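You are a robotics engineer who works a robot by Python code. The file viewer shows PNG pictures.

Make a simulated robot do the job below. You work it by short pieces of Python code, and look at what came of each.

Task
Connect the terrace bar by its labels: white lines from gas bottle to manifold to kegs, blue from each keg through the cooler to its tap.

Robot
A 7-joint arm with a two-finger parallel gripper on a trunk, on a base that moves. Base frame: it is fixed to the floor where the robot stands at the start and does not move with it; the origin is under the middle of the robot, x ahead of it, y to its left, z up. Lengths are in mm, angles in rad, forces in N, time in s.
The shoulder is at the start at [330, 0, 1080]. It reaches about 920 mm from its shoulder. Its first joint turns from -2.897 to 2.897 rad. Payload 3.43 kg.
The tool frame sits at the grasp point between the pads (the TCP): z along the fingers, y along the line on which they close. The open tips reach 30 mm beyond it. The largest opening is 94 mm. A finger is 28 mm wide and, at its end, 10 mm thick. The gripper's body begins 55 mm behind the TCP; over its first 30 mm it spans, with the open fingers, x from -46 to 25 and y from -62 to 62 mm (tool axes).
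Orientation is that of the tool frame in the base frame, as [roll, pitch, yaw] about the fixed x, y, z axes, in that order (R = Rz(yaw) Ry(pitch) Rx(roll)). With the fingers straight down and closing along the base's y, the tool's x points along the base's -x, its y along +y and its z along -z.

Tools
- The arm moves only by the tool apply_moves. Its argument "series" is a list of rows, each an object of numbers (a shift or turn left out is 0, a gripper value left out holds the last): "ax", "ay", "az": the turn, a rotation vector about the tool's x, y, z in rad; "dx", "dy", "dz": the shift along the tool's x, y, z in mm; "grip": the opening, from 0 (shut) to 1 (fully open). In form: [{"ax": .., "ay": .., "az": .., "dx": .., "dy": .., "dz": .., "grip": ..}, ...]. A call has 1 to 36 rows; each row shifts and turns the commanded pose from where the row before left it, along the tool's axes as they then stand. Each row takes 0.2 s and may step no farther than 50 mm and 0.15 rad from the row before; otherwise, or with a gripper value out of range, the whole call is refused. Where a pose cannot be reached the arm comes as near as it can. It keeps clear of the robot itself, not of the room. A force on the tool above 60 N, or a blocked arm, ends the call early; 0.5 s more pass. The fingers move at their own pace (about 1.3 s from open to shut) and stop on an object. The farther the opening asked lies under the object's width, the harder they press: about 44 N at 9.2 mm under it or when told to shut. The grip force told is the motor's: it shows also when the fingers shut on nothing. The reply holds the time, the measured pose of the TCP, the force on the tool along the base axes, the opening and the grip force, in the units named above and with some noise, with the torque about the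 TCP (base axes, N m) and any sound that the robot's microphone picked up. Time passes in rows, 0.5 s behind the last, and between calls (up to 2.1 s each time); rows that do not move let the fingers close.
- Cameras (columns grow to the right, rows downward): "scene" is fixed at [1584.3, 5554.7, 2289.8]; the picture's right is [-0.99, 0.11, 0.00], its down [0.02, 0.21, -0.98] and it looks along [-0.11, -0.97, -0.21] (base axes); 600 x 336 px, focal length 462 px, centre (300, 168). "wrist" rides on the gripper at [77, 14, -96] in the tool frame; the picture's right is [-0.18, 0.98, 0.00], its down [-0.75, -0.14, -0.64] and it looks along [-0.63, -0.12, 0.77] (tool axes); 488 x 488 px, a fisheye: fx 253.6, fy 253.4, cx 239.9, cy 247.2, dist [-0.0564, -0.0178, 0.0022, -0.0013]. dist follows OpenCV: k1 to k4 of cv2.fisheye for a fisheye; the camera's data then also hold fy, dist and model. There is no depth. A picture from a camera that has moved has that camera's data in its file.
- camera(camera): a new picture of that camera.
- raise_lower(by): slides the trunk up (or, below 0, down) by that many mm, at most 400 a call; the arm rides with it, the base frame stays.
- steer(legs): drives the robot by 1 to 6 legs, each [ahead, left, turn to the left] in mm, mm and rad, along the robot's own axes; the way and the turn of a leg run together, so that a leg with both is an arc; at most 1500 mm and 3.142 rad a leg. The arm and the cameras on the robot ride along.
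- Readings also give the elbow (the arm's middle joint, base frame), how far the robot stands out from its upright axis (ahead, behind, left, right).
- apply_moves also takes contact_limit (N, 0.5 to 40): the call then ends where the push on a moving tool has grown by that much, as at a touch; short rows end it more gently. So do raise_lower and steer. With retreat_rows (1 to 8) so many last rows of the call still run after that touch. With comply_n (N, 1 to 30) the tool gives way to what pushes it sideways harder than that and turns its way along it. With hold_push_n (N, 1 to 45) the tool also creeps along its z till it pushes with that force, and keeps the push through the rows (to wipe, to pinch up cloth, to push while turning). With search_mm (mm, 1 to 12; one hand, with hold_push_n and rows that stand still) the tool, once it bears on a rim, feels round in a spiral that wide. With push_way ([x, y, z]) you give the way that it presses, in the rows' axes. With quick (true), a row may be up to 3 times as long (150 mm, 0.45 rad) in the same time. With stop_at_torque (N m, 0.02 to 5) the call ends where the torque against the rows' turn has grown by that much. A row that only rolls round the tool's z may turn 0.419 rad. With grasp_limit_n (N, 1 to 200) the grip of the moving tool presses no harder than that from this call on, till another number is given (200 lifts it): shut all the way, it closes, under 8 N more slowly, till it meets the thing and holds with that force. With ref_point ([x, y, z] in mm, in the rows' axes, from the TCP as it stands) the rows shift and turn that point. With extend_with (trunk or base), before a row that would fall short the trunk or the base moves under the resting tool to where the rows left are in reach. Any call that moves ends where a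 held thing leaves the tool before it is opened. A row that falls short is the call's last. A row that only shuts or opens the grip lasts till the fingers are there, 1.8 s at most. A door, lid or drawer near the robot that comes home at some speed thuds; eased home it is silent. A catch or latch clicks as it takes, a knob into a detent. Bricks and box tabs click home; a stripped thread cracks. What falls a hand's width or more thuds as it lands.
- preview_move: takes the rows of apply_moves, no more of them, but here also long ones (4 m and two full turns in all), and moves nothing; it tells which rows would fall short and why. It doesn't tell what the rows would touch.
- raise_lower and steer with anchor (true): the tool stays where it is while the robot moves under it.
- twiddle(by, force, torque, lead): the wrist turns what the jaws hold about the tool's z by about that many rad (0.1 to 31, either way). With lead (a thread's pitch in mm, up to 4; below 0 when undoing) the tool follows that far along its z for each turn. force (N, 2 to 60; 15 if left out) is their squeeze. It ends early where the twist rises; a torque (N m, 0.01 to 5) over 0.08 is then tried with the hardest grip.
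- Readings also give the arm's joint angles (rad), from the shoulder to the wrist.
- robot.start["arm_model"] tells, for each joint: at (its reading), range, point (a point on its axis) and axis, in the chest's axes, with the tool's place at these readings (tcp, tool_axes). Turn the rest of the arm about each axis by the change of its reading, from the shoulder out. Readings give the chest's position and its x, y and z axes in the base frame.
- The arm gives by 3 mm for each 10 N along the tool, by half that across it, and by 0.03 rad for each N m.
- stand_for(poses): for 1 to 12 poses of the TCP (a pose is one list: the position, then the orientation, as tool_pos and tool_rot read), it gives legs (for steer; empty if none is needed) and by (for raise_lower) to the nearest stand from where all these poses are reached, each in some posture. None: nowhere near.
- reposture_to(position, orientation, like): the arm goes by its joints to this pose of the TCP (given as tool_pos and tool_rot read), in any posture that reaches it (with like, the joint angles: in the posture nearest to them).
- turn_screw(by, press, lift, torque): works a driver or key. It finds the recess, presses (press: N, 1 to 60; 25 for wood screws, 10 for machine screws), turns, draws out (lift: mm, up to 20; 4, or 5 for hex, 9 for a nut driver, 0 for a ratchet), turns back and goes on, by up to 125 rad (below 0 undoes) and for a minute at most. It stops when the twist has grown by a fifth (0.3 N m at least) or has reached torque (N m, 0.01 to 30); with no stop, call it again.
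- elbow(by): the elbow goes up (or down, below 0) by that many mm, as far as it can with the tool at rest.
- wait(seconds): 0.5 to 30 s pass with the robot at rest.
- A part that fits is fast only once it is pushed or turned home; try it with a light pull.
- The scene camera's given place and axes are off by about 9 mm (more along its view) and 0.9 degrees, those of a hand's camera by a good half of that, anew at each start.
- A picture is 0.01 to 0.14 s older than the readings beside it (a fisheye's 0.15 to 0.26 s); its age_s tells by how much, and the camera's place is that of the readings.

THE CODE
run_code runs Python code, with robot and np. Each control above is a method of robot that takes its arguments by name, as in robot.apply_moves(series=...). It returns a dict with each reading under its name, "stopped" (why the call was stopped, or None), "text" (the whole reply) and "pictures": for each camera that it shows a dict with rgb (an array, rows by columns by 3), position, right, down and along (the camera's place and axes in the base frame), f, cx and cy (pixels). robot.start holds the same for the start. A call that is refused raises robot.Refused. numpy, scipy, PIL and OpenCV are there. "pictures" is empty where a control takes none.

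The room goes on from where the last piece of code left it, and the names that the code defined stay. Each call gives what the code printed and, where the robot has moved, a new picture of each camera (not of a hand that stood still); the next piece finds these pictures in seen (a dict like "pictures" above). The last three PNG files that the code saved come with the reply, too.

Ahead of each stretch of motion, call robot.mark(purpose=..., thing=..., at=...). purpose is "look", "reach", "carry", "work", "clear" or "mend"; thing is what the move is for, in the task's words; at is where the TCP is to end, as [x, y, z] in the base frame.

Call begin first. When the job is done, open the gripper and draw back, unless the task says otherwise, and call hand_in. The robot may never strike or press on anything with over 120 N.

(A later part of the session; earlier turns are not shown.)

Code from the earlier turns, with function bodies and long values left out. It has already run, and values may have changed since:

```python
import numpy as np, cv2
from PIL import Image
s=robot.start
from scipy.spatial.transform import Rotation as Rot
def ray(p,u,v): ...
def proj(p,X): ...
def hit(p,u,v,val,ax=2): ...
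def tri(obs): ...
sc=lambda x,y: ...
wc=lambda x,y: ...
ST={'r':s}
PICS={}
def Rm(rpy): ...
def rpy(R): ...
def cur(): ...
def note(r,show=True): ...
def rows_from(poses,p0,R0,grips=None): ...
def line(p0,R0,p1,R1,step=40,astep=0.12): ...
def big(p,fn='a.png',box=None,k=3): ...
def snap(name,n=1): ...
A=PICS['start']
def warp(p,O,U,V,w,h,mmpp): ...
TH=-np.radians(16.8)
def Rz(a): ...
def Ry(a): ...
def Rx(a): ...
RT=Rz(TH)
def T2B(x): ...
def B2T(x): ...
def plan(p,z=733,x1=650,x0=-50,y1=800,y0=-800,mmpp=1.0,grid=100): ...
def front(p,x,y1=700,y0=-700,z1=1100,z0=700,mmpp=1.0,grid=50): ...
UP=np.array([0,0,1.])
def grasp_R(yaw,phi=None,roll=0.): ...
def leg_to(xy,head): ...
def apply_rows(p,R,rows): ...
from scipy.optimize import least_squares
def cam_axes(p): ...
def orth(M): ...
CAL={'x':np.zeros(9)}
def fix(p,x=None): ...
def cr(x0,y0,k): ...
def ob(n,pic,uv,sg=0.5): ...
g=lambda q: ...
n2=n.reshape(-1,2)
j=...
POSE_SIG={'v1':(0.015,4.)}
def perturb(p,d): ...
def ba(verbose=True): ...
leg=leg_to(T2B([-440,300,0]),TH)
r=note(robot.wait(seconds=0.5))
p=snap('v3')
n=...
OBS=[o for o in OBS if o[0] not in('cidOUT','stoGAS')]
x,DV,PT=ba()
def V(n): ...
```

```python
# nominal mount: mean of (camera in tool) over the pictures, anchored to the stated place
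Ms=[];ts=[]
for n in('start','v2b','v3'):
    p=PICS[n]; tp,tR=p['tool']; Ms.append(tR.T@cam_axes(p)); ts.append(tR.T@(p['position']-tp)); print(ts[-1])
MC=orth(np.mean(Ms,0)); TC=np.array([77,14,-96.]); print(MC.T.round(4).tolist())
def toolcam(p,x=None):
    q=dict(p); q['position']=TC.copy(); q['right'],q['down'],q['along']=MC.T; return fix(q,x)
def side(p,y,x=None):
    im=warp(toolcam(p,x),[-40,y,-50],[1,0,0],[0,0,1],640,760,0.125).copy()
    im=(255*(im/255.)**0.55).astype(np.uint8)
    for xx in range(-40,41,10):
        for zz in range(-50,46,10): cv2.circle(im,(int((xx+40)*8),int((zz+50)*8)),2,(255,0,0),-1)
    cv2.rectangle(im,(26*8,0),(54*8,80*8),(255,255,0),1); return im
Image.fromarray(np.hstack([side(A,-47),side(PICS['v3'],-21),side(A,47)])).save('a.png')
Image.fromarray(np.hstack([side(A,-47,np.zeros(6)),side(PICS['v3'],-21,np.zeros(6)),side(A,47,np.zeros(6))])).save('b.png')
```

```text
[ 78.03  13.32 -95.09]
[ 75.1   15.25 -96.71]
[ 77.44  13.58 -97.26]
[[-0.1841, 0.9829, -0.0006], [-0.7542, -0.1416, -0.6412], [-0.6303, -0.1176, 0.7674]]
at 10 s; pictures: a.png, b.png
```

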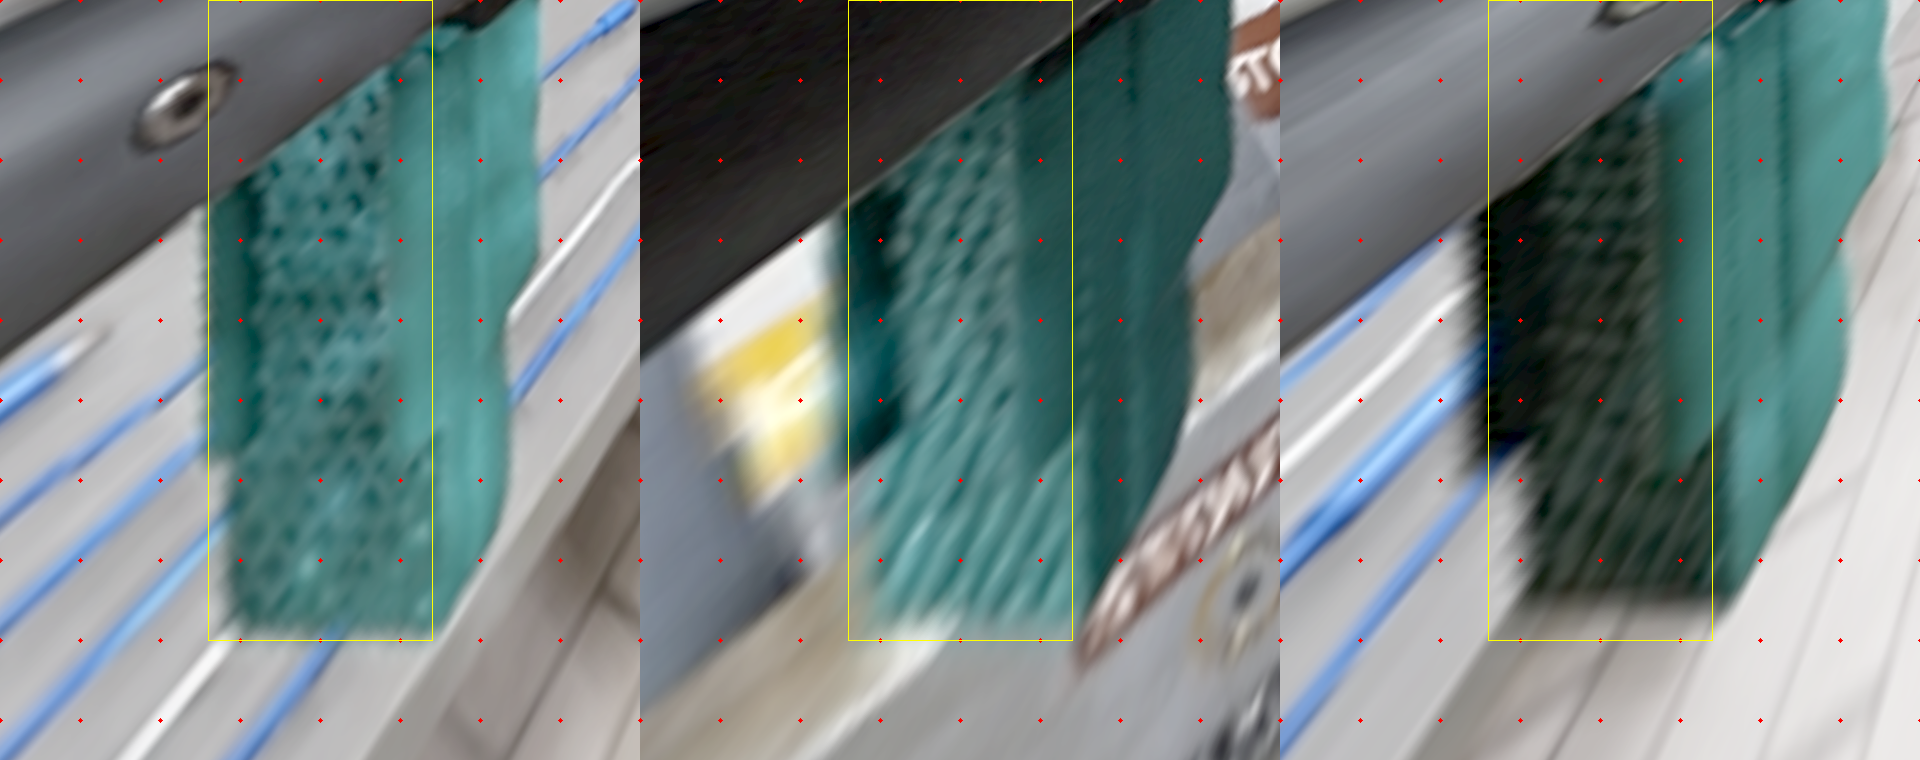

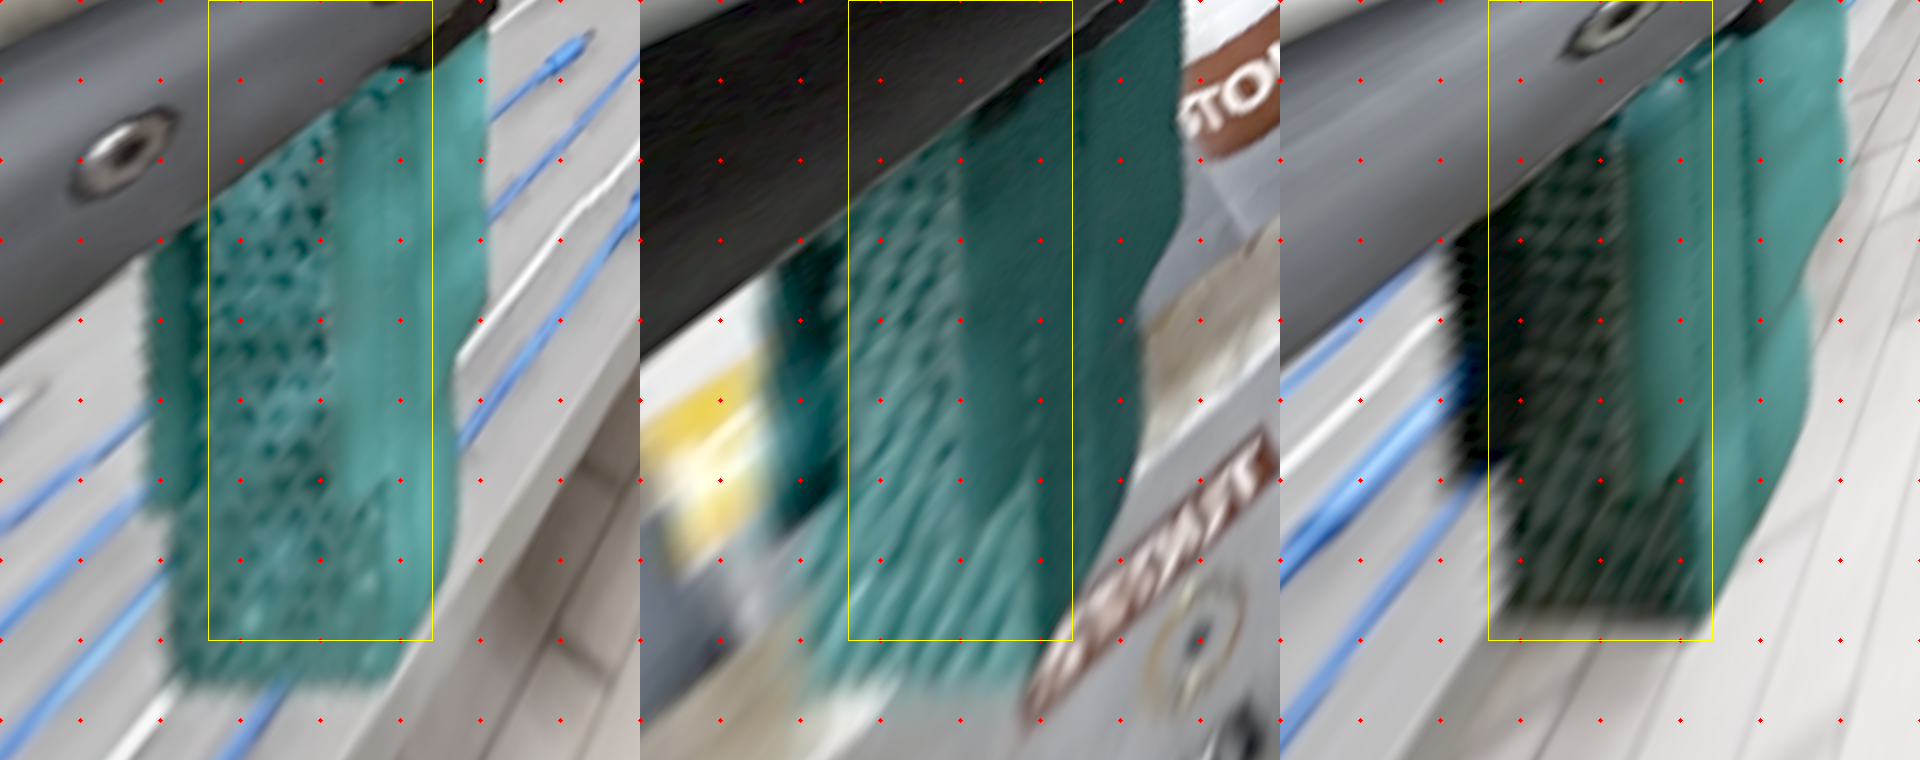

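```python
def backp(p,y,px,py,off): 
    X=np.array([-40+(px-off)/8,y,-50+py/8]); return proj(toolcam(p),X)
FING=[(backp(A,-47,232,626,0),(-1,-47)),(backp(A,-47,436,626,0),(1,-47)),(backp(A,-21,868,621,640),(-1,-20.95)),(backp(A,-21,1086,621,640),(1,-20.95)),(backp(A,47,1530,597,1280),(-1,47)),(backp(A,47,1729,597,1280),(1,47))]
print([f[0] for f in FING])
def ba(verbose=True):
    names=sorted({o[0] for o in OBS}); idx={n:i for i,n in enumerate(names)}
    views=sorted({o[1] for o in OBS}); vs=np.array([[POSE_SIG.get(k,(0.001,0.5))[0]]*3+[POSE_SIG.get(k,(0.001,0.5))[1]]*3 for k in views]); nv=vs.size
    X0=[]
    for n in names:
        o=[(PICS[q[1]],q[2],q[3]) for q in OBS if q[0]==n]
        X0.append(PT[n] if n in PT else hit(*o[0],786) if n[0]=='p' or len(o)<2 else tri(o)[0])
    sig=np.array([.006]*3+[4]*3); byv={k:[i for i,o in enumerate(OBS) if o[1]==k] for k in views}
    UV=np.array([[o[2],o[3]] for o in OBS]); SG=np.array([o[4] for o in OBS]); ID=np.array([idx[o[0]] for o in OBS])
    def res(v):
        x=v[:6]*sig; zp=v[6]; D=v[9:9+nv].reshape(-1,6)*vs; X=v[9+nv:].reshape(-1,3)
        e=np.zeros_like(UV)
        for i,k in enumerate(views): e[byv[k]]=proj(fix(perturb(PICS[k],D[i]),x),X[ID[byv[k]]])-UV[byv[k]]
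        r=[(e/SG[:,None]).ravel()]
        tc=toolcam(A,x); r.append(np.concatenate([(proj(tc,[sx*v[7],y,v[8]])-uv)/0.7 for uv,(sx,y) in FING])); r.append([(v[7]-13)/1,(v[8]-30)/0.7])
        r.append(v[:6]); r.append(v[9:9+nv])
        r.append([(X[idx[n]][2]-zp)/0.5 for n in names if n[0]=='p'])
        r.append([(X[idx['corL']][2]-zp+8)/2,X[idx['foot1']][2]/5,X[idx['foot2']][2]/5])
        for g in(('mGAS','mLAG','mSTO','mCID'),('tCID','tSTO','tLAG'),('lagGAS','lagOUT'),('yel','grn')):
            r.append([(X[idx[n]][2]-X[idx[g[0]]][2])/0.5 for n in g[1:] if n in idx])
        return np.concatenate(r)
    sol=least_squares(res,np.r_[CAL['x']/sig,786,12.5,30,np.zeros(nv),np.ravel(X0)],x_scale='jac')
    v=sol.x; print('cost',round(sol.cost,1),'x',(v[:6]*sig).round(4).tolist(),'zp',v[6:9],'fing',(sol.fun[2*len(OBS):2*len(OBS)+12]*.7).round(1))
    D=v[9:9+nv].reshape(-1,6)*vs; X=v[9+nv:].reshape(-1,3)
    if verbose:
        for i,k in enumerate(views): print(k,(D[i,:3]*1000).round(1),D[i,3:].round(1))
        for n in names:
            if verbose is True or n in verbose: print(n,B2T(X[idx[n]]),[(o[1],(sol.fun[2*i:2*i+2]*o[4]).round(1).tolist()) for i,o in enumerate(OBS) if o[0]==n])
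    CAL['x']=v[:6]*sig; CAL['zp']=v[6]
    return v[:6]*sig,{k:D[i] for i,k in enumerate(views)},{n:X[idx[n]] for n in names}
x,DV,PT=ba(['p10L','p9L','mCID','mGAS','mLAG','bottle','tSTO'])
im=warp(toolcam(A),[25,-80,-100],[0,1,0],[0,0,1],1280,640,0.125).copy(); im=(255*(im/255.)**0.55).astype(np.uint8)
for yy in range(-80,81,10):
    for zz in range(-100,-20,10): cv2.circle(im,(int((yy+80)*8),int((zz+100)*8)),2,(255,0,0),-1)
Image.fromarray(im).save('a.png')
Image.fromarray(np.vstack([front(V('v3'),378,y1=600,y0=50,z1=920,z0=760,mmpp=0.4,grid=20),front(V('v1'),378,y1=600,y0=50,z1=920,z0=760,mmpp=0.4,grid=20)])).save('b.png')
```

```text
[array([177.36, 241.77]), array([163.92, 210.36]), array([214.59, 236.76]), array([202.9 , 200.79]), array([320.78, 219.79]), array([319.8 , 184.14])]
cost 27.7 x [-0.0062, -0.0072, 0.0062, -0.7117, -1.5684, -4.0004] zp [784.82  13.    29.69] fing [ 0.   0.5 -0.2 -0.3  0.2 -0.7  0.9  0.9 -0.6  0.3 -0.5 -0.5]
start [0.1 0.  0.6] [-0.1  0.3  0.2]
v1 [13.3 16.8  3.1] [-6.5  0.7  0.2]
v2b [-0.7  0.6 -1. ] [ 0.1 -0.6 -0.5]
v3 [ 0.8 -0.5  0.2] [0.1 0.3 0.3]
bottle [481.68 607.42 998.11] [('v1', [-0.1, -0.1]), ('v2b', [0.1, 0.1])]
mCID [379.06 168.71 819.53] [('v3', [-0.0, -0.0]), ('v1', [0.0, 0.0])]
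mGAS [381.97 517.95 819.53] [('v1', [-0.3, -0.0]), ('v2b', [0.2, 0.1])]
mLAG [380.94 399.59 819.51] [('v1', [-0.5, -0.3]), ('v2b', [-0.0, -0.2]), ('v3', [0.2, 0.5])]
p10L [336.46 246.72 784.86] [('v1', [0.2, -0.3]), ('v2b', [0.0, 0.2]), ('v3', [-0.1, -0.1])]
p9L [293.44 310.   784.71] [('v1', [-0.4, -0.1]), ('v2b', [-0.2, -0.0]), ('v3', [0.2, 0.3])]
tSTO [ 374.57 -469.24  820.73] [('v1', [0.2, 0.1]), ('start', [-0.0, -0.2])]
at 10 s; pictures: a.png, b.png
```

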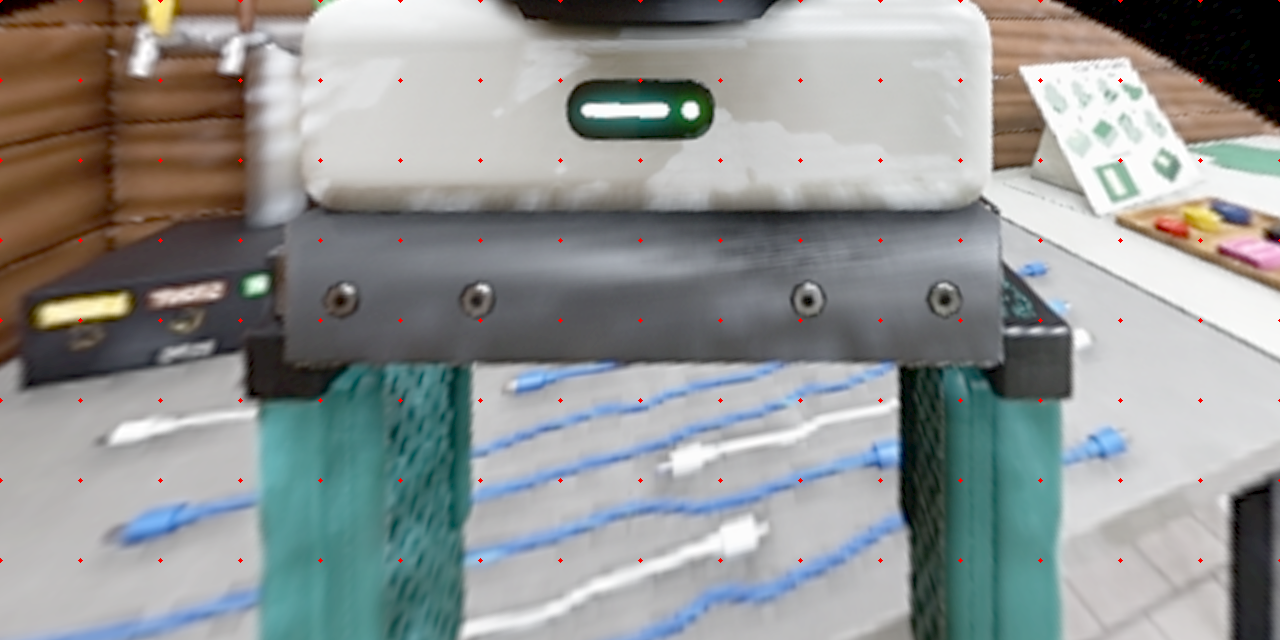

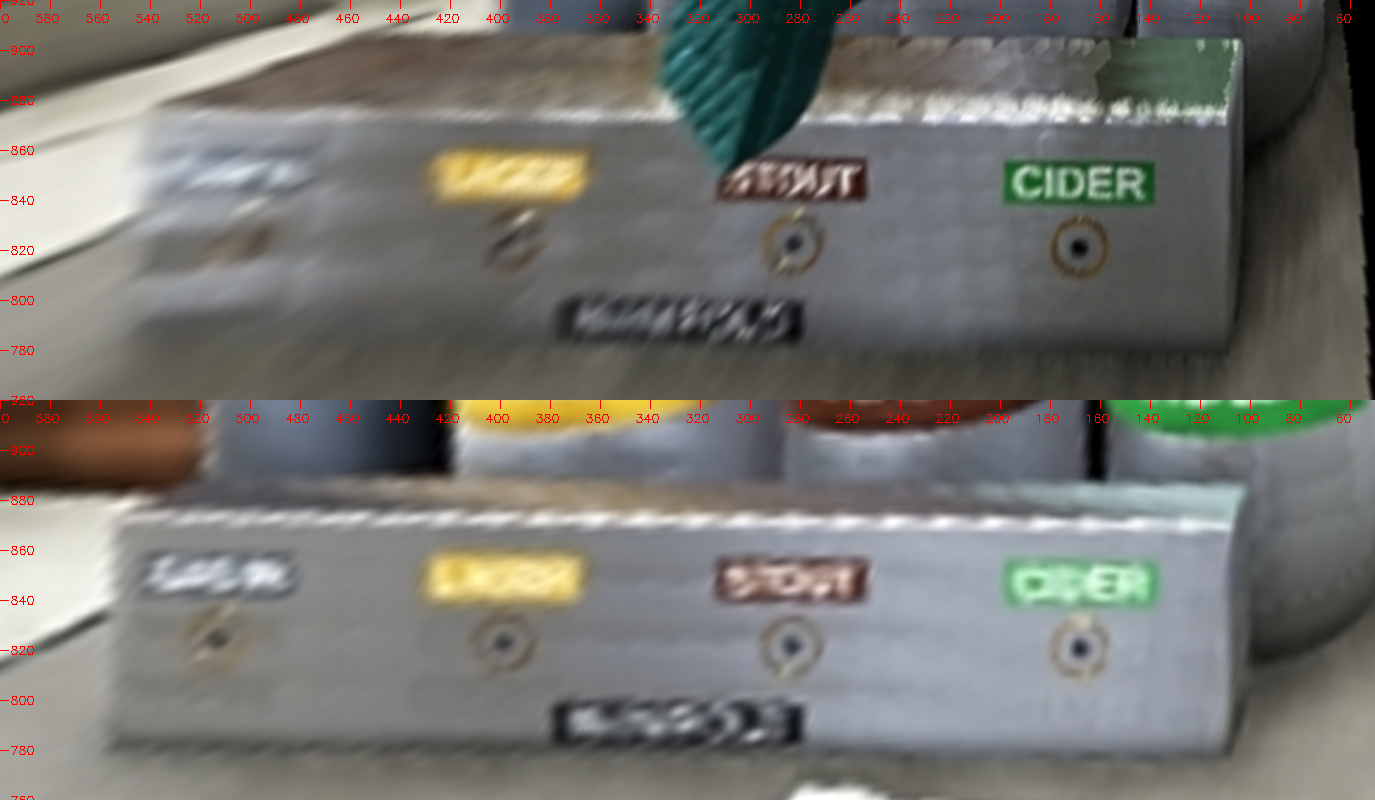

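```python
def tool_from(p):
    R=orth(cam_axes(p))@MC.T; return p['position']-R@TC,R
def pose():
    return tool_from(robot.camera(camera='wrist')['pictures']['wrist'])
def Gtool(phi,e=6.,m=2.5):
    "centre of the plug's front face in the tool frame"
    al=13*np.cos(phi)+30*np.sin(phi)+m; h=-13*np.sin(phi)-30*np.cos(phi)+e
    return al*np.array([-np.cos(phi),0,np.sin(phi)])+h*np.array([-np.sin(phi),0,-np.cos(phi)])
from scipy.interpolate import BSpline
def path(way,v=42.,w=0.125,blend=35.,v_end=6.,acc=14.):
    "way: list of (p,R), first is the present pose. Rounded corners, eased start and end; one pose per row"
    P=[];Q=[];qp=None
    for (pa,Ra),(pb,Rb) in zip(way[:-1],way[1:]):
        a=Rot.from_matrix(Ra.T@Rb).as_rotvec(); L=max(np.linalg.norm(pb-pa),np.linalg.norm(a)*v/w); n=max(1,int(np.ceil(L)))
        t=np.arange(n)/n; P.append(pa+(pb-pa)*t[:,None]); Q.append((Rot.from_matrix(Ra)*Rot.from_rotvec(a*t[:,None])).as_quat())
    P=np.vstack(P+[way[-1][0][None]]);Q=np.vstack(Q+[Rot.from_matrix(way[-1][1]).as_quat()[None]])
    for i in range(1,len(Q)):
        if Q[i]@Q[i-1]<0: Q[i]*=-1
    N=len(P)-1; Z=np.hstack([P,Q]); Zs=Z.copy()
    if len(way)>2:
        cs=np.vstack([np.zeros(7),np.cumsum(Z,0)])
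        for i in range(N+1):
            h=int(min(blend,i,N-i)); Zs[i]=(cs[i+h+1]-cs[i-h])/(2*h+1)
    n=1
    while True:
        sp=np.array([min(v,18+acc*i,v_end+acc*(n-1-i)) for i in range(n)])
        if sp.sum()>=N: break
        n+=1
    ss=np.cumsum(sp)/sp.sum()*N; out=[]
    for s_ in ss:
        i=min(int(s_),N-1); z=Zs[i]+(Zs[i+1]-Zs[i])*(s_-i); out.append((z[:3],Rot.from_quat(z[3:]).as_matrix()))
    return out
def go(way,grip=None,still=2,gspan=(0,1),show=True,check=True,**kw):
    pk={k:kw.pop(k) for k in('v','w','blend','v_end','acc') if k in kw}
    p0,R0=pose(); ps=path([(p0,R0)]+[(np.asarray(p,float),R) for p,R in way],**pk); n=len(ps)
    gr=None
    if grip is not None:
        gr=[grip/94. if i>=gspan[0]*n else None for i in range(n)]
    rows=rows_from(ps,p0,R0,gr)+[{'dx':0.}]*still
    if check and len(rows)<=36:
        t=robot.preview_move(series=rows)['text']
        if 'every row is in reach' not in t: print('PREVIEW:',t); raise RuntimeError('not in reach')
    for i in range(0,len(rows),36):
        r=note(robot.apply_moves(series=rows[i:i+36],**kw),False)
        if r['stopped']: break
    p,R=pose()
    if show: print('t',r['clock'],'rows',len(rows),'T',B2T(p),'err',RT.T@(p-way[-1][0]),(Rot.from_matrix(R@way[-1][1].T).as_rotvec()*1000).round(0),'F',RT.T@np.array(r['ft_force']),'gap',r['finger_gap'],'stop',r['stopped'],'q',r['joint angles'],'elbow',B2T(r['elbow']).round(0))
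    return r
def note(r,show=True):
    ST['r']=r
    if show: print('t',r['clock'],'T',B2T(r['tool_pos']),'F',RT.T@np.array(r['ft_force']),'Tq',RT.T@np.array(r['torque']),'gap',r['finger_gap'],r['gripper_force'],'stop:',r['stopped'])
    skip=('clock','tool_pos','tool_rot','ft_force','torque','finger_gap','gripper_force','joint angles','elbow','trunk travel left (down, up)','robot x, y, heading','stands out','chest position','chest axes',"joints allow a turn about the tool's z of")
    extra=[l for l in r['text'].split('\n') if l.split(':')[0] not in skip]
    if extra: print('  >>',extra)
    return r
def grasp_pose(Pc,yawT,phi,roll=0.,e=6.,m=2.5):
    "Pc: plug body centre (table axes); yawT: its heading in table axes"
    R=grasp_R(yawT+TH,phi,roll); d=Rz(yawT+TH)[:,0]
    return T2B(Pc)+12*d-R@Gtool(phi,e,m),R
d2r=np.radians
phi=d2r(12)
pg,Rg=grasp_pose([336.5,247,785],d2r(89),phi,roll=d2r(-6),e=5)
print(B2T(pg),RT.T@Rg)
robot.mark(purpose='reach',thing='white line, rear row, left plug',at=list(pg))
go([(pg-Rg[:,2]*55,Rg)],grip=30)
p=snap('g10L'); big(p)
Image.fromarray(plan(V('g10L'),z=785,x1=390,x0=270,y1=340,y0=180,mmpp=0.125,grid=10)).save('b.png')
```

```text
[333.51 237.6  811.9 ] [[ 0.   -0.99  0.11]
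 [-0.98  0.02  0.21]
 [-0.21 -0.1  -0.97]]
  >> ['mean force: [0.21, 0.07, 0.11]']
t 11.5 rows 8 T [325.95 227.68 863.06] err [-1.73  1.42 -2.34] [4. 3. 2.] F [-0.36  0.52  0.  ] gap 30.0 stop None q [1.295, 1.408, -1.532, 2.241, 1.503, -1.47, -0.606] elbow [  32.  -21. 1026.]
at 12 s; pictures: scene, wrist, a.png, b.png
```

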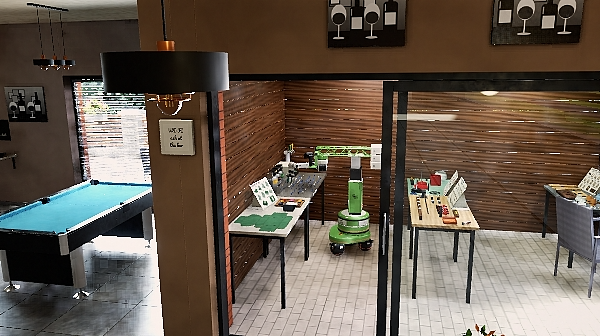

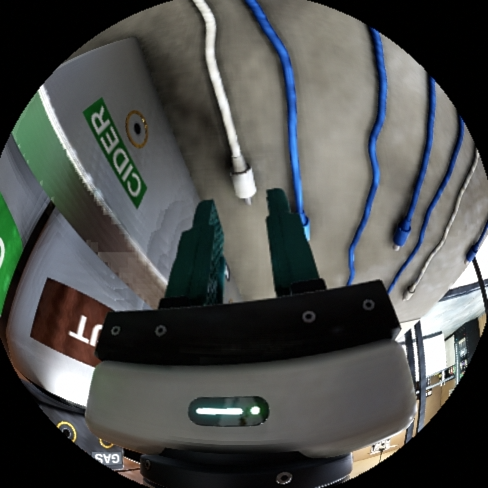

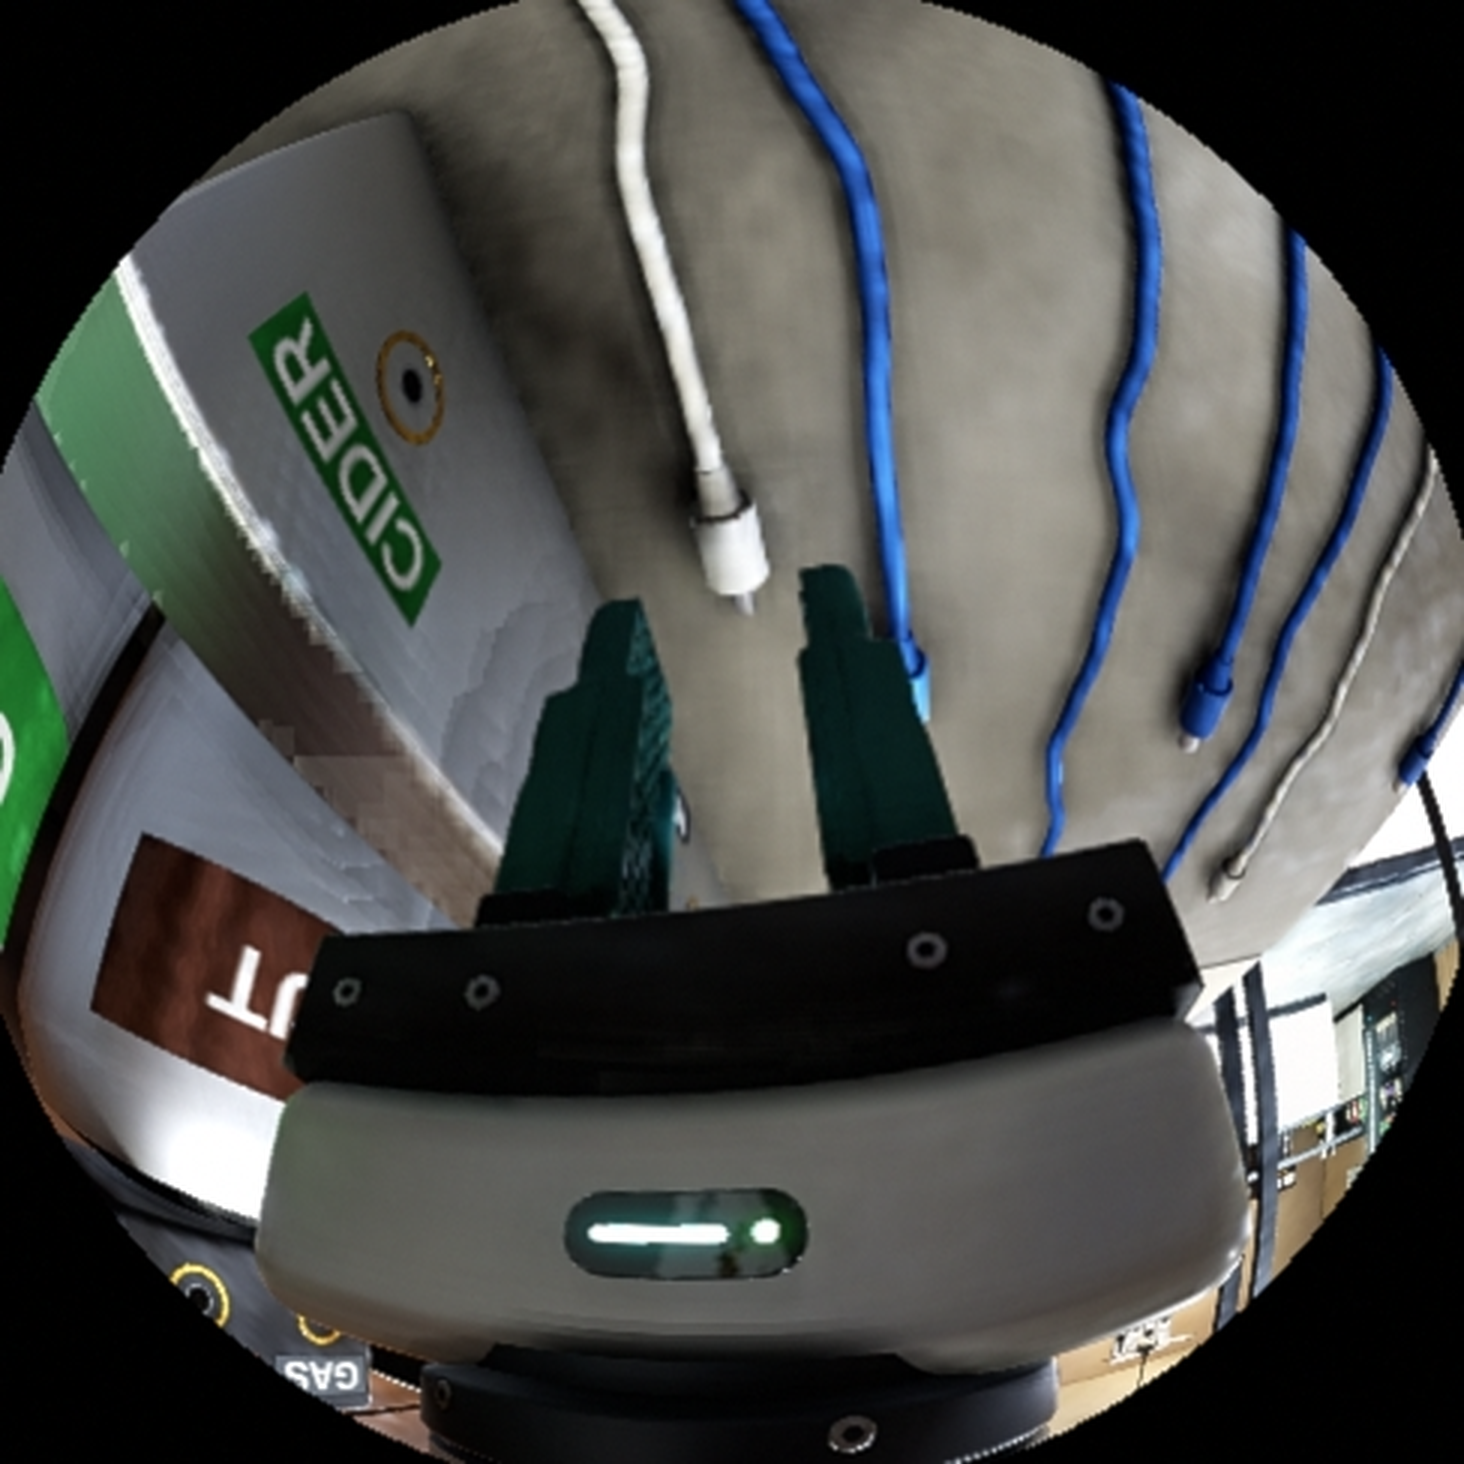

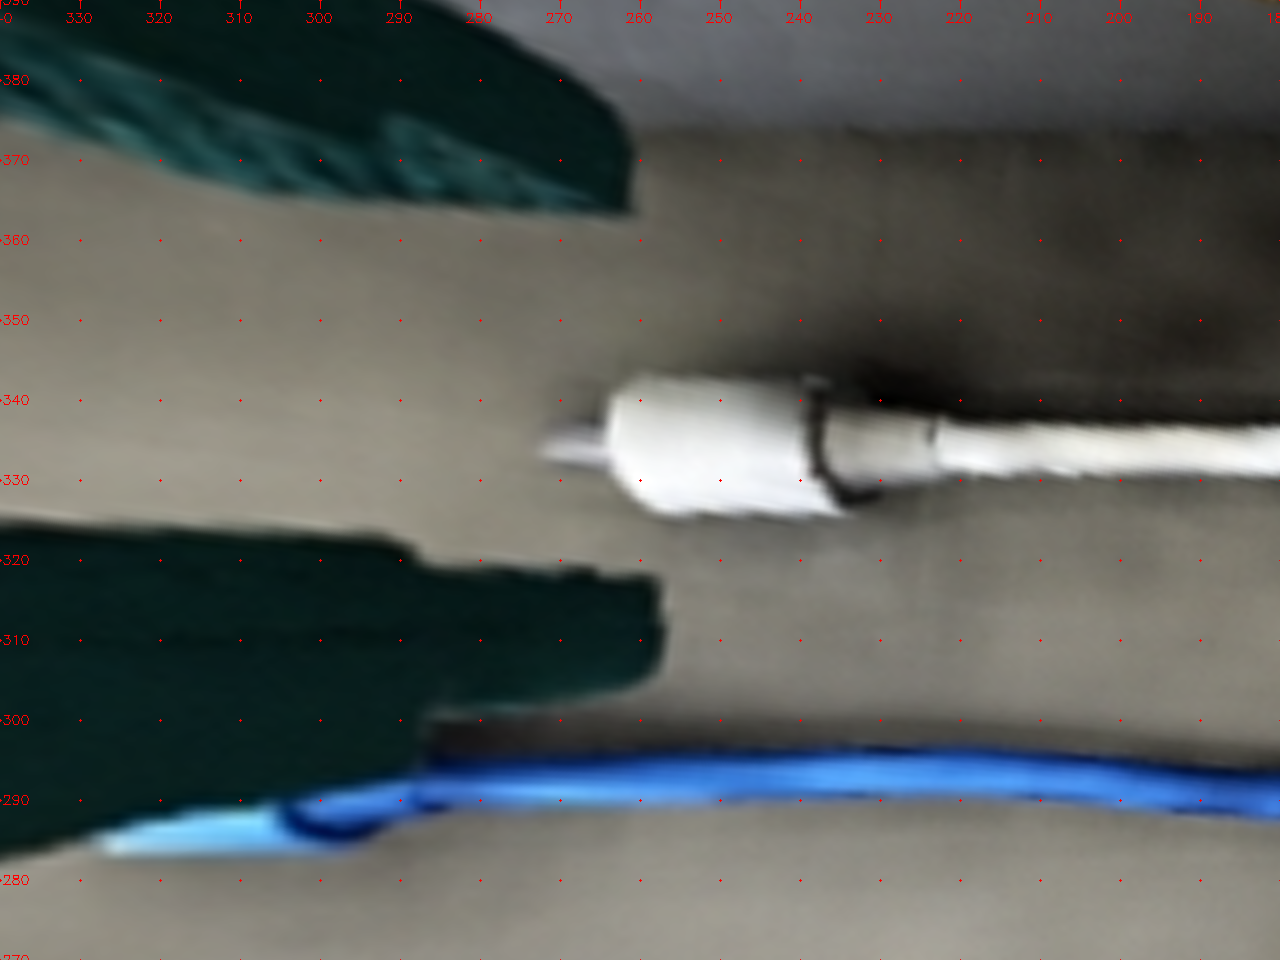

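```python
AM=s['arm_model']
def fk(q,full=False):
    Tm=np.eye(4); pts=[]
    for i in range(7):
        a=np.array(AM['axis'][i]);a=a/np.linalg.norm(a);pt=np.array(AM['point'][i]);R=Rot.from_rotvec(a*(q[i]-AM['at'][i])).as_matrix()
        pts.append(Tm[:3,:3]@pt+Tm[:3,3]); M=np.eye(4);M[:3,:3]=R;M[:3,3]=pt-R@pt;Tm=Tm@M
    p=Tm[:3,:3]@np.array(AM['tcp'])+Tm[:3,3];R=Tm[:3,:3]@np.array(AM['tool_axes']).T
    return (p,R,pts) if full else (p,R)
r=ST['r']; Ch=np.array(r['chest axes']).T; pf,Rf=fk(r['joint angles']); pf=np.array(r['chest position'])+Ch@pf; Rf=Ch@Rf
pc,Rc=pose(); pt,Rt=cur()
print('target',B2T(pg-Rg[:,2]*55),'cam',B2T(pc),'tool_pos',B2T(pt),'fk',B2T(pf))
for R_ in(Rc,Rt,orth(Rf)): print((Rot.from_matrix(R_@Rg.T).as_rotvec()*1000).round(1))
for n in('start','v2b','v3','g10L'):
    a,b=tool_from(PICS[n]); print(n,RT.T@(a-PICS[n]['tool'][0]),(Rot.from_matrix(b@PICS[n]['tool'][1].T).as_rotvec()*1000).round(1))
for n,uv in {'p10L':(731,549),'p6L':(1207,707),'mCID':(412,388),'p4L':(1228,878),'p1L':(1417,762),'stoGAS':(199,1299)}.items(): ob(n,'g10L',wc(*uv))
ob('stoGAS','v1',wc(1055,561)); 
OBS=[o for o in OBS if not(o[0]=='stoGAS')]; ob('cidGAS','g10L',wc(199,1299))
print(proj(V('g10L'),PT['cidGAS'])*3+1.5)
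```

```text
target [327.69 226.26 865.4 ] cam [325.95 227.68 863.06] tool_pos [327.1  226.82 859.3 ] fk [326.27 227.44 861.91]
[3.6 2.7 2.2]
[3.3 1.5 2.8]
[3.6 2.7 1.2]
start [-0.75 -0.82 -0.87] [ 0.9 -0.7  0.2]
v2b [-1.48  1.45  1.57] [1.2 0.2 1.4]
v3 [ 0.43 -1.2   0.76] [-2.3 -0.1 -2. ]
g10L [-1.15  0.85  3.76] [ 0.3  1.1 -0.6]
[-86953114.21  53746345.35]
at 12 s; pictures: none, as the robot has not moved
```

```python
OBS=[o for o in OBS if not(o[0]=='cidGAS' and o[1]=='g10L')]
def fkw(r):
    Ch=orth(np.array(r['chest axes']).T); pf,Rf=fk(r['joint angles']); return np.array(r['chest position'])+Ch@pf,orth(Ch@Rf)
pts=np.float32([[o[2],o[3]] for o in OBS if o[1]=='g10L']).reshape(-1,1,2)
for i in range(6):
    r=robot.wait(seconds=0.5); ST['r']=r; q=robot.camera(camera='wrist')['pictures']['wrist']
    n,st,_=cv2.calcOpticalFlowPyrLK(g(PICS['g10L']),g(q),pts,None,winSize=(15,15),maxLevel=2)
    print(B2T(r['tool_pos']),B2T(tool_from(q)[0]),B2T(fkw(r)[0]),r['chest position'],(Rot.from_matrix(tool_from(q)[1]@Rg.T).as_rotvec()*1000).round(1),(n-pts).reshape(-1,2)[:3].ravel())
```

```text
[327.01 226.79 859.4 ] [325.81 227.63 863.18] [325.83 228.03 862.01] [746.3, -27.1, 1083.0] [3.7 2.5 1.7] [ 0.28 -1.    0.3  -0.42 -1.05 -0.99]
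[327.03 226.7  859.5 ] [325.82 227.63 863.19] [326.26 227.41 861.9 ] [746.3, -27.1, 1083.0] [3.8 2.6 1.6] [ 0.6  -0.94  0.08 -0.4  -1.   -0.74]
[327.03 226.7  859.5 ] [325.82 227.62 863.18] [326.26 227.41 861.9 ] [746.3, -27.1, 1083.0] [3.7 2.6 1.6] [-0.09 -0.94 -0.07 -0.43 -0.96 -0.88]
[327.03 226.7  859.5 ] [325.82 227.62 863.18] [326.26 227.41 861.9 ] [746.3, -27.1, 1083.0] [3.7 2.6 1.6] [-1.32 -0.87 -0.47 -0.61 -0.95 -0.85]
[327.03 226.7  859.5 ] [325.82 227.62 863.19] [326.26 227.41 861.9 ] [746.3, -27.1, 1083.0] [3.8 2.6 1.7] [-0.05 -0.9  -0.05 -0.42 -0.98 -0.9 ]
[327.03 226.7  859.5 ] [325.82 227.62 863.18] [326.26 227.41 861.9 ] [746.3, -27.1, 1083.0] [3.7 2.6 1.6] [ 0.38 -1.08  0.05 -0.39 -0.98 -0.87]
at 15 s; pictures: scene, wrist
```

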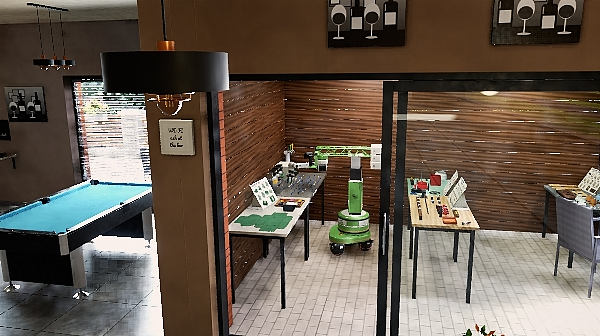

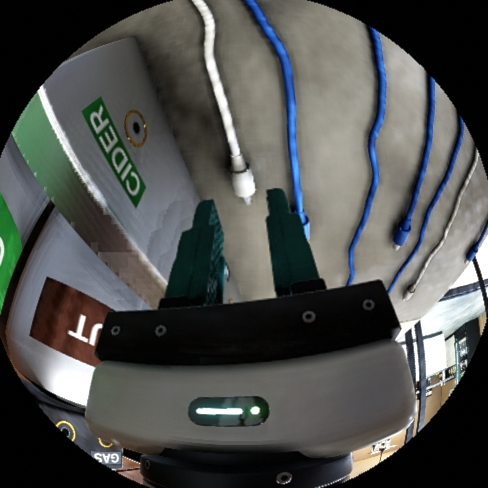

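```python
p=snap('g10L')
OBS=[o for o in OBS if o[1]!='g10L']
for n,uv in {'p10L':(731,549),'p6L':(1207,707),'mCID':(412,388),'p4L':(1228,878),'p1L':(1417,762)}.items(): ob(n,'g10L',np.array(wc(*uv))+[-0.3,-0.9])
x,DV,PT=ba(['p10L','p6L','mCID'])
def plug_wire(Pc,d,nn=24):
    "outline rings of a plug with body centre Pc and heading d"
    d=d/np.linalg.norm(d); a=np.cross(UP,d);a/=np.linalg.norm(a);b=np.cross(d,a);t=np.linspace(0,2*np.pi,nn)
    return [Pc+d*s_+r_*(np.cos(t)[:,None]*a+np.sin(t)[:,None]*b) for s_,r_ in((12,8),(-12,8),(25,2.7),(-26,3.5))]
def overlay(p,curves,c,half=45,k=10,gamma=1.):
    x0,y0=int(c[0]-half),int(c[1]-half)
    im=np.array(Image.fromarray(p['rgb']).crop((x0,y0,x0+2*half,y0+2*half)).resize((2*half*k,2*half*k),Image.BICUBIC))
    im=(255*(im/255.)**gamma).astype(np.uint8)
    for cv_ in curves:
        uv=(proj(p,cv_)-[x0,y0]+.5)*k-.5
        cv2.polylines(im,[np.round(uv*16).astype(np.int32)],False,(255,0,0),1,cv2.LINE_AA,4)
    return im
P=fix(p); Pc=hit(P,*(np.array(wc(731,549))+[-0.3,-0.9]),CAL['zp']); print(B2T(Pc))
Image.fromarray(overlay(P,plug_wire(Pc,Rz(d2r(90)+TH)[:,0]),proj(P,Pc))).save('a.png')
```

```text
cost 33.2 x [-0.0061, -0.0066, 0.0066, -0.8183, -1.5832, -4.0414] zp [785.85  13.01  29.73] fing [ 0.   0.6 -0.2 -0.3  0.3 -0.6  0.9  0.9 -0.6  0.3 -0.6 -0.5]
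g10L [-0.  -0.3 -0.5] [ 0.5 -0.3 -0.1]
start [-0.   0.1  0.6] [-0.   0.3  0.1]
v1 [13.6 18.   2.3] [-6.5  1.   0.7]
v2b [-0.7  0.3 -1. ] [ 0.1 -0.6 -0.4]
v3 [1.  0.  0.9] [-0.5  0.6  0.3]
mCID [377.56 168.61 820.07] [('v3', [0.1, -0.1]), ('v1', [0.1, 0.0]), ('g10L', [-0.1, 0.0])]
p10L [334.86 246.33 785.89] [('v1', [0.2, -0.3]), ('v2b', [-0.0, 0.3]), ('v3', [0.1, -0.1]), ('g10L', [-0.1, -0.1])]
p6L [179.23 327.62 785.95] [('v1', [0.5, 0.1]), ('v2b', [-0.2, -0.1]), ('v3', [0.2, 0.2]), ('g10L', [-0.2, -0.5])]
[334.17 246.6  785.85]
at 15 s; pictures: a.png
```

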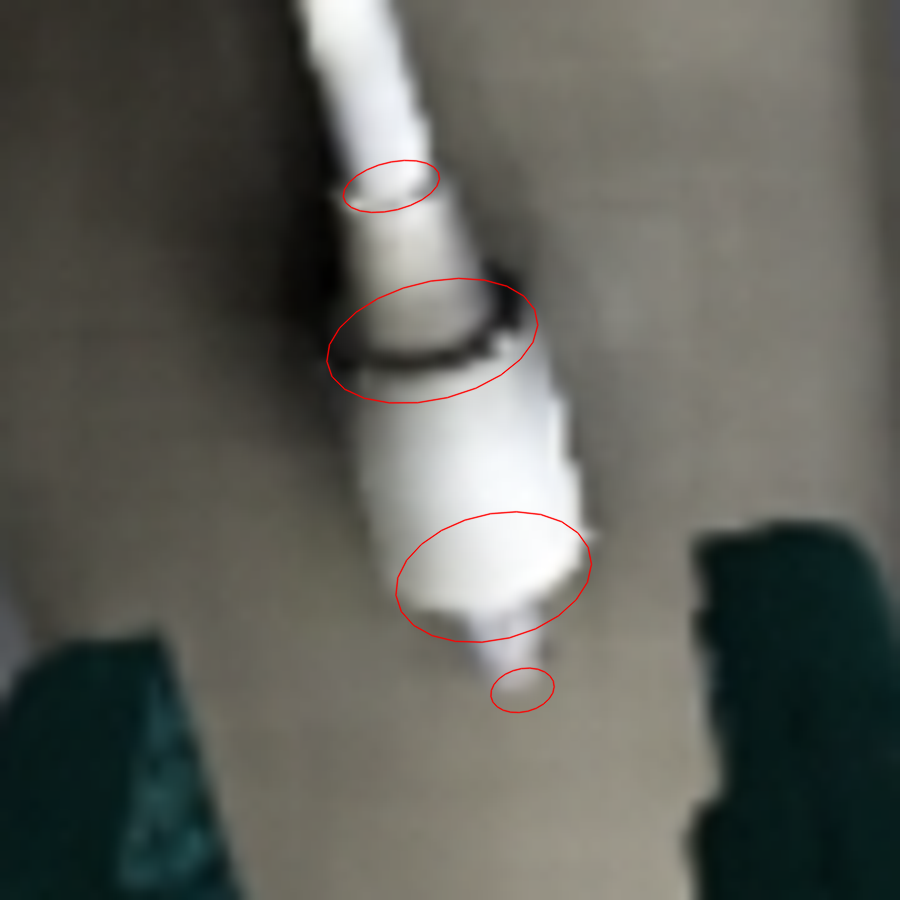

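```python
pg,Rg=grasp_pose([334.6,244.2,785.8],d2r(89),phi,roll=d2r(-6),e=5)
robot.mark(purpose='reach',thing='white line, rear row, left plug',at=list(pg))
p0,R0=pose()
ps=path([(p0,R0),(pg+UP*8,Rg)],v=12,acc=4,v_end=3)+[(pg+UP*(8-2*i),Rg) for i in range(1,8)]
r=note(robot.apply_moves(series=rows_from(ps,p0,R0,[27/94]*len(ps)),contact_limit=3))
print(r['text'])
r=note(robot.wait(seconds=0.5))
pc,Rc=pose(); print(B2T(pc),B2T(pg),B2T(fkw(r)[0]))
print('lowest corner',[B2T(pc+Rc@np.array([13,y,30])) for y in (13.5,20,23.5)])
p=snap('g10Lb'); big(p,box=(140,120,340,320),k=6)
```

```text
t 18.1 T [334.4  234.14 814.4 ] F [1.15 0.35 1.7 ] Tq [-0.01  0.02 -0.03] gap 26.9 0.1 stop: stopped in row 11: the force on the tool changed by as much as was asked; the commanded pose now lies on the row's line, as far along as the tool got
  >> ["stopped in row 11: the force on the tool changed by as much as was asked; the commanded pose now lies on the row's line, as far along as the tool got"]
clock: 18.1
tool_pos: [1147.8, -232.5, 814.4]
tool_rot: [-3.039, 0.212, -1.857]
ft_force: [1.2, 0.0, 1.7]
torque: [0.0, 0.02, -0.03]
finger_gap: 26.9
gripper_force: 0.1
joint angles: [1.279, 1.335, -1.63, 2.204, 1.386, -1.433, -0.62]
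elbow: [791.8, -386.7, 995.6]
joints allow a turn about the tool's z of: [3.665, -2.443]
trunk travel left (down, up): [-278.0, 332.0]
robot x, y, heading: [426.8, 61.1, -0.271]
stands out: [813.0, 450.0, 306.0, 412.0]
chest position: [746.3, -27.1, 1083.0]
chest axes: [[0.9636, -0.2674, -0.0001], [0.2674, 0.9636, 0.0], [0.0001, -0.0001, 1.0]]
stopped in row 11: the force on the tool changed by as much as was asked; the commanded pose now lies on the row's line, as far along as the tool got
t 18.6 T [334.4  234.14 814.4 ] F [ 0.39 -0.61  1.8 ] Tq [-0.01  0.04  0.02] gap 26.9 0.1 stop: None
  >> ['mean force: [1.15, 0.04, 1.72]']
[332.69 235.02 814.87] [331.61 234.8  812.7 ] [332.85 233.23 814.25]
lowest corner [array([322.44, 228.85, 781.58]), array([315.97, 228.95, 780.92]), array([312.49, 229.01, 780.56])]
at 19 s; pictures: scene, wrist, a.png
```

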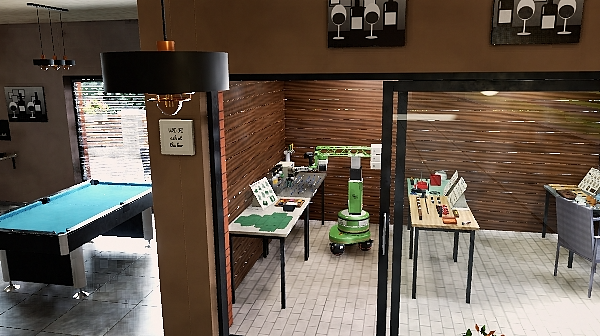

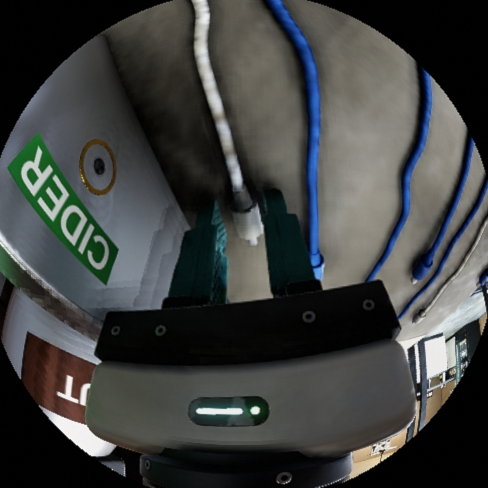

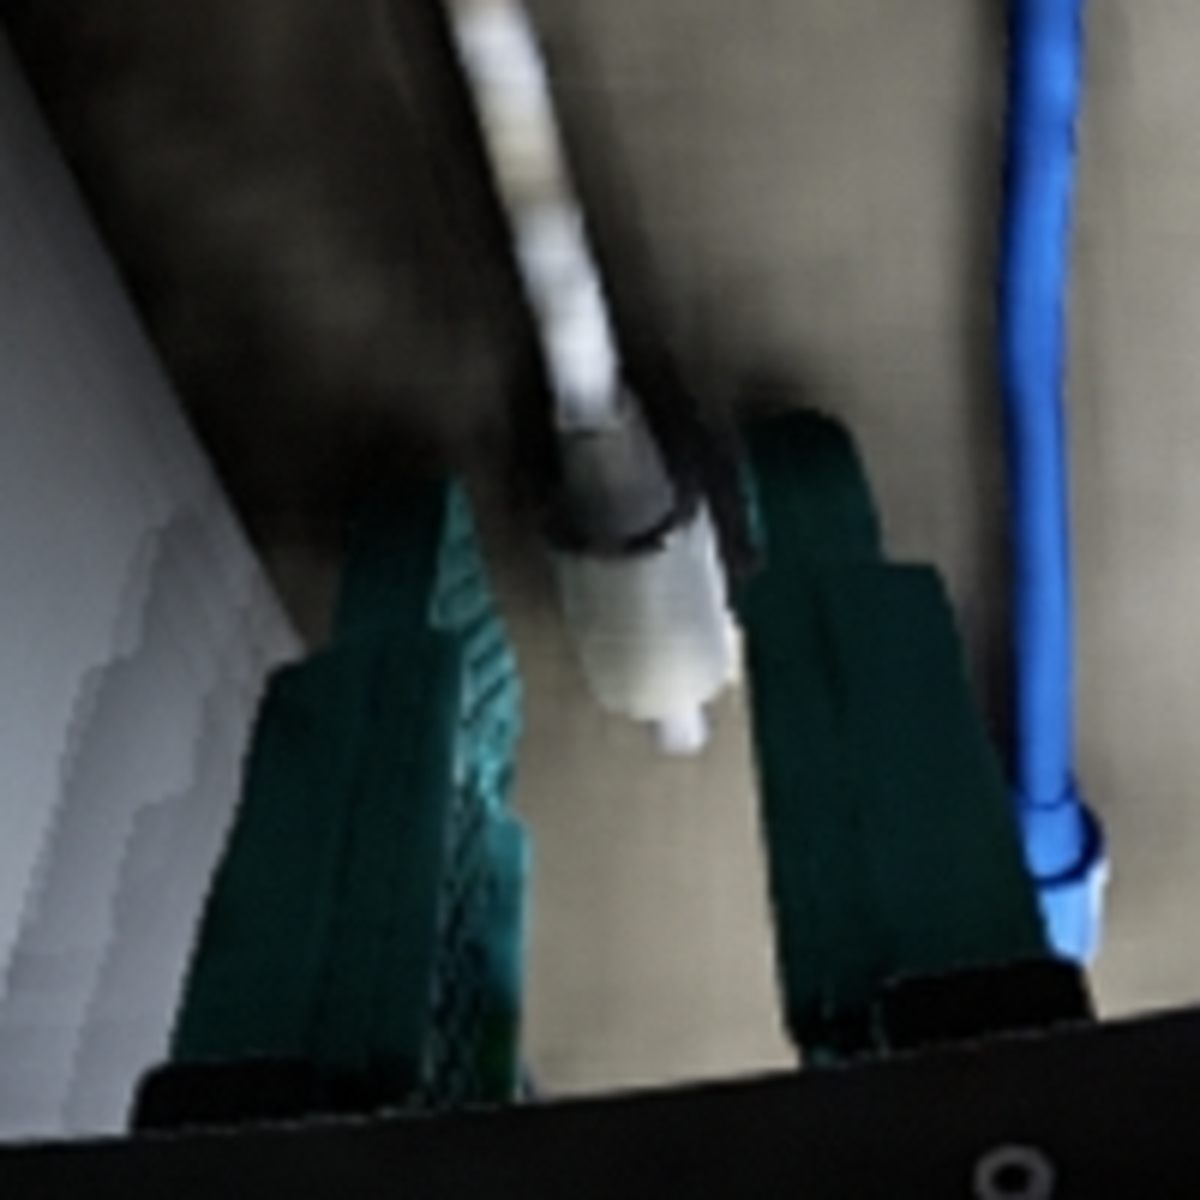

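```python
c2=cr(140,120,6)
P1=fix(PICS['g10L']);P2=fix(PICS['g10Lb'])
ims=[]
for z in (786,788.5):
    Pc=hit(P1,*proj(P1,T2B([334.6,244.2,785.8])),z); print(B2T(Pc))
    ims.append(np.hstack([overlay(P,plug_wire(Pc,Rz(d2r(89)+TH)[:,0]),proj(P,Pc),half=40,k=8,gamma=.7) for P in(P1,P2)]))
Image.fromarray(np.vstack(ims)).save('a.png')
robot.mark(purpose='reach',thing='white line, rear row, left plug',at=list(pc))
r=note(robot.apply_moves(series=[{'grip':0.},{'dx':0.},{'dx':0.}]))
p=snap('h10L'); big(p,'b.png',box=(140,120,340,320),k=6)
```

```text
[334.56 244.05 786.  ]
[334.04 242.17 788.5 ]
t 19.8 T [334.34 234.34 814.1 ] F [-0.46 -0.56 -0.3 ] Tq [0.01 0.01 0.03] gap 14.0 43.7 stop: None
  >> ['mean force: [0.13, -0.01, 0.36]']
at 20 s; pictures: scene, wrist, a.png, b.png
```

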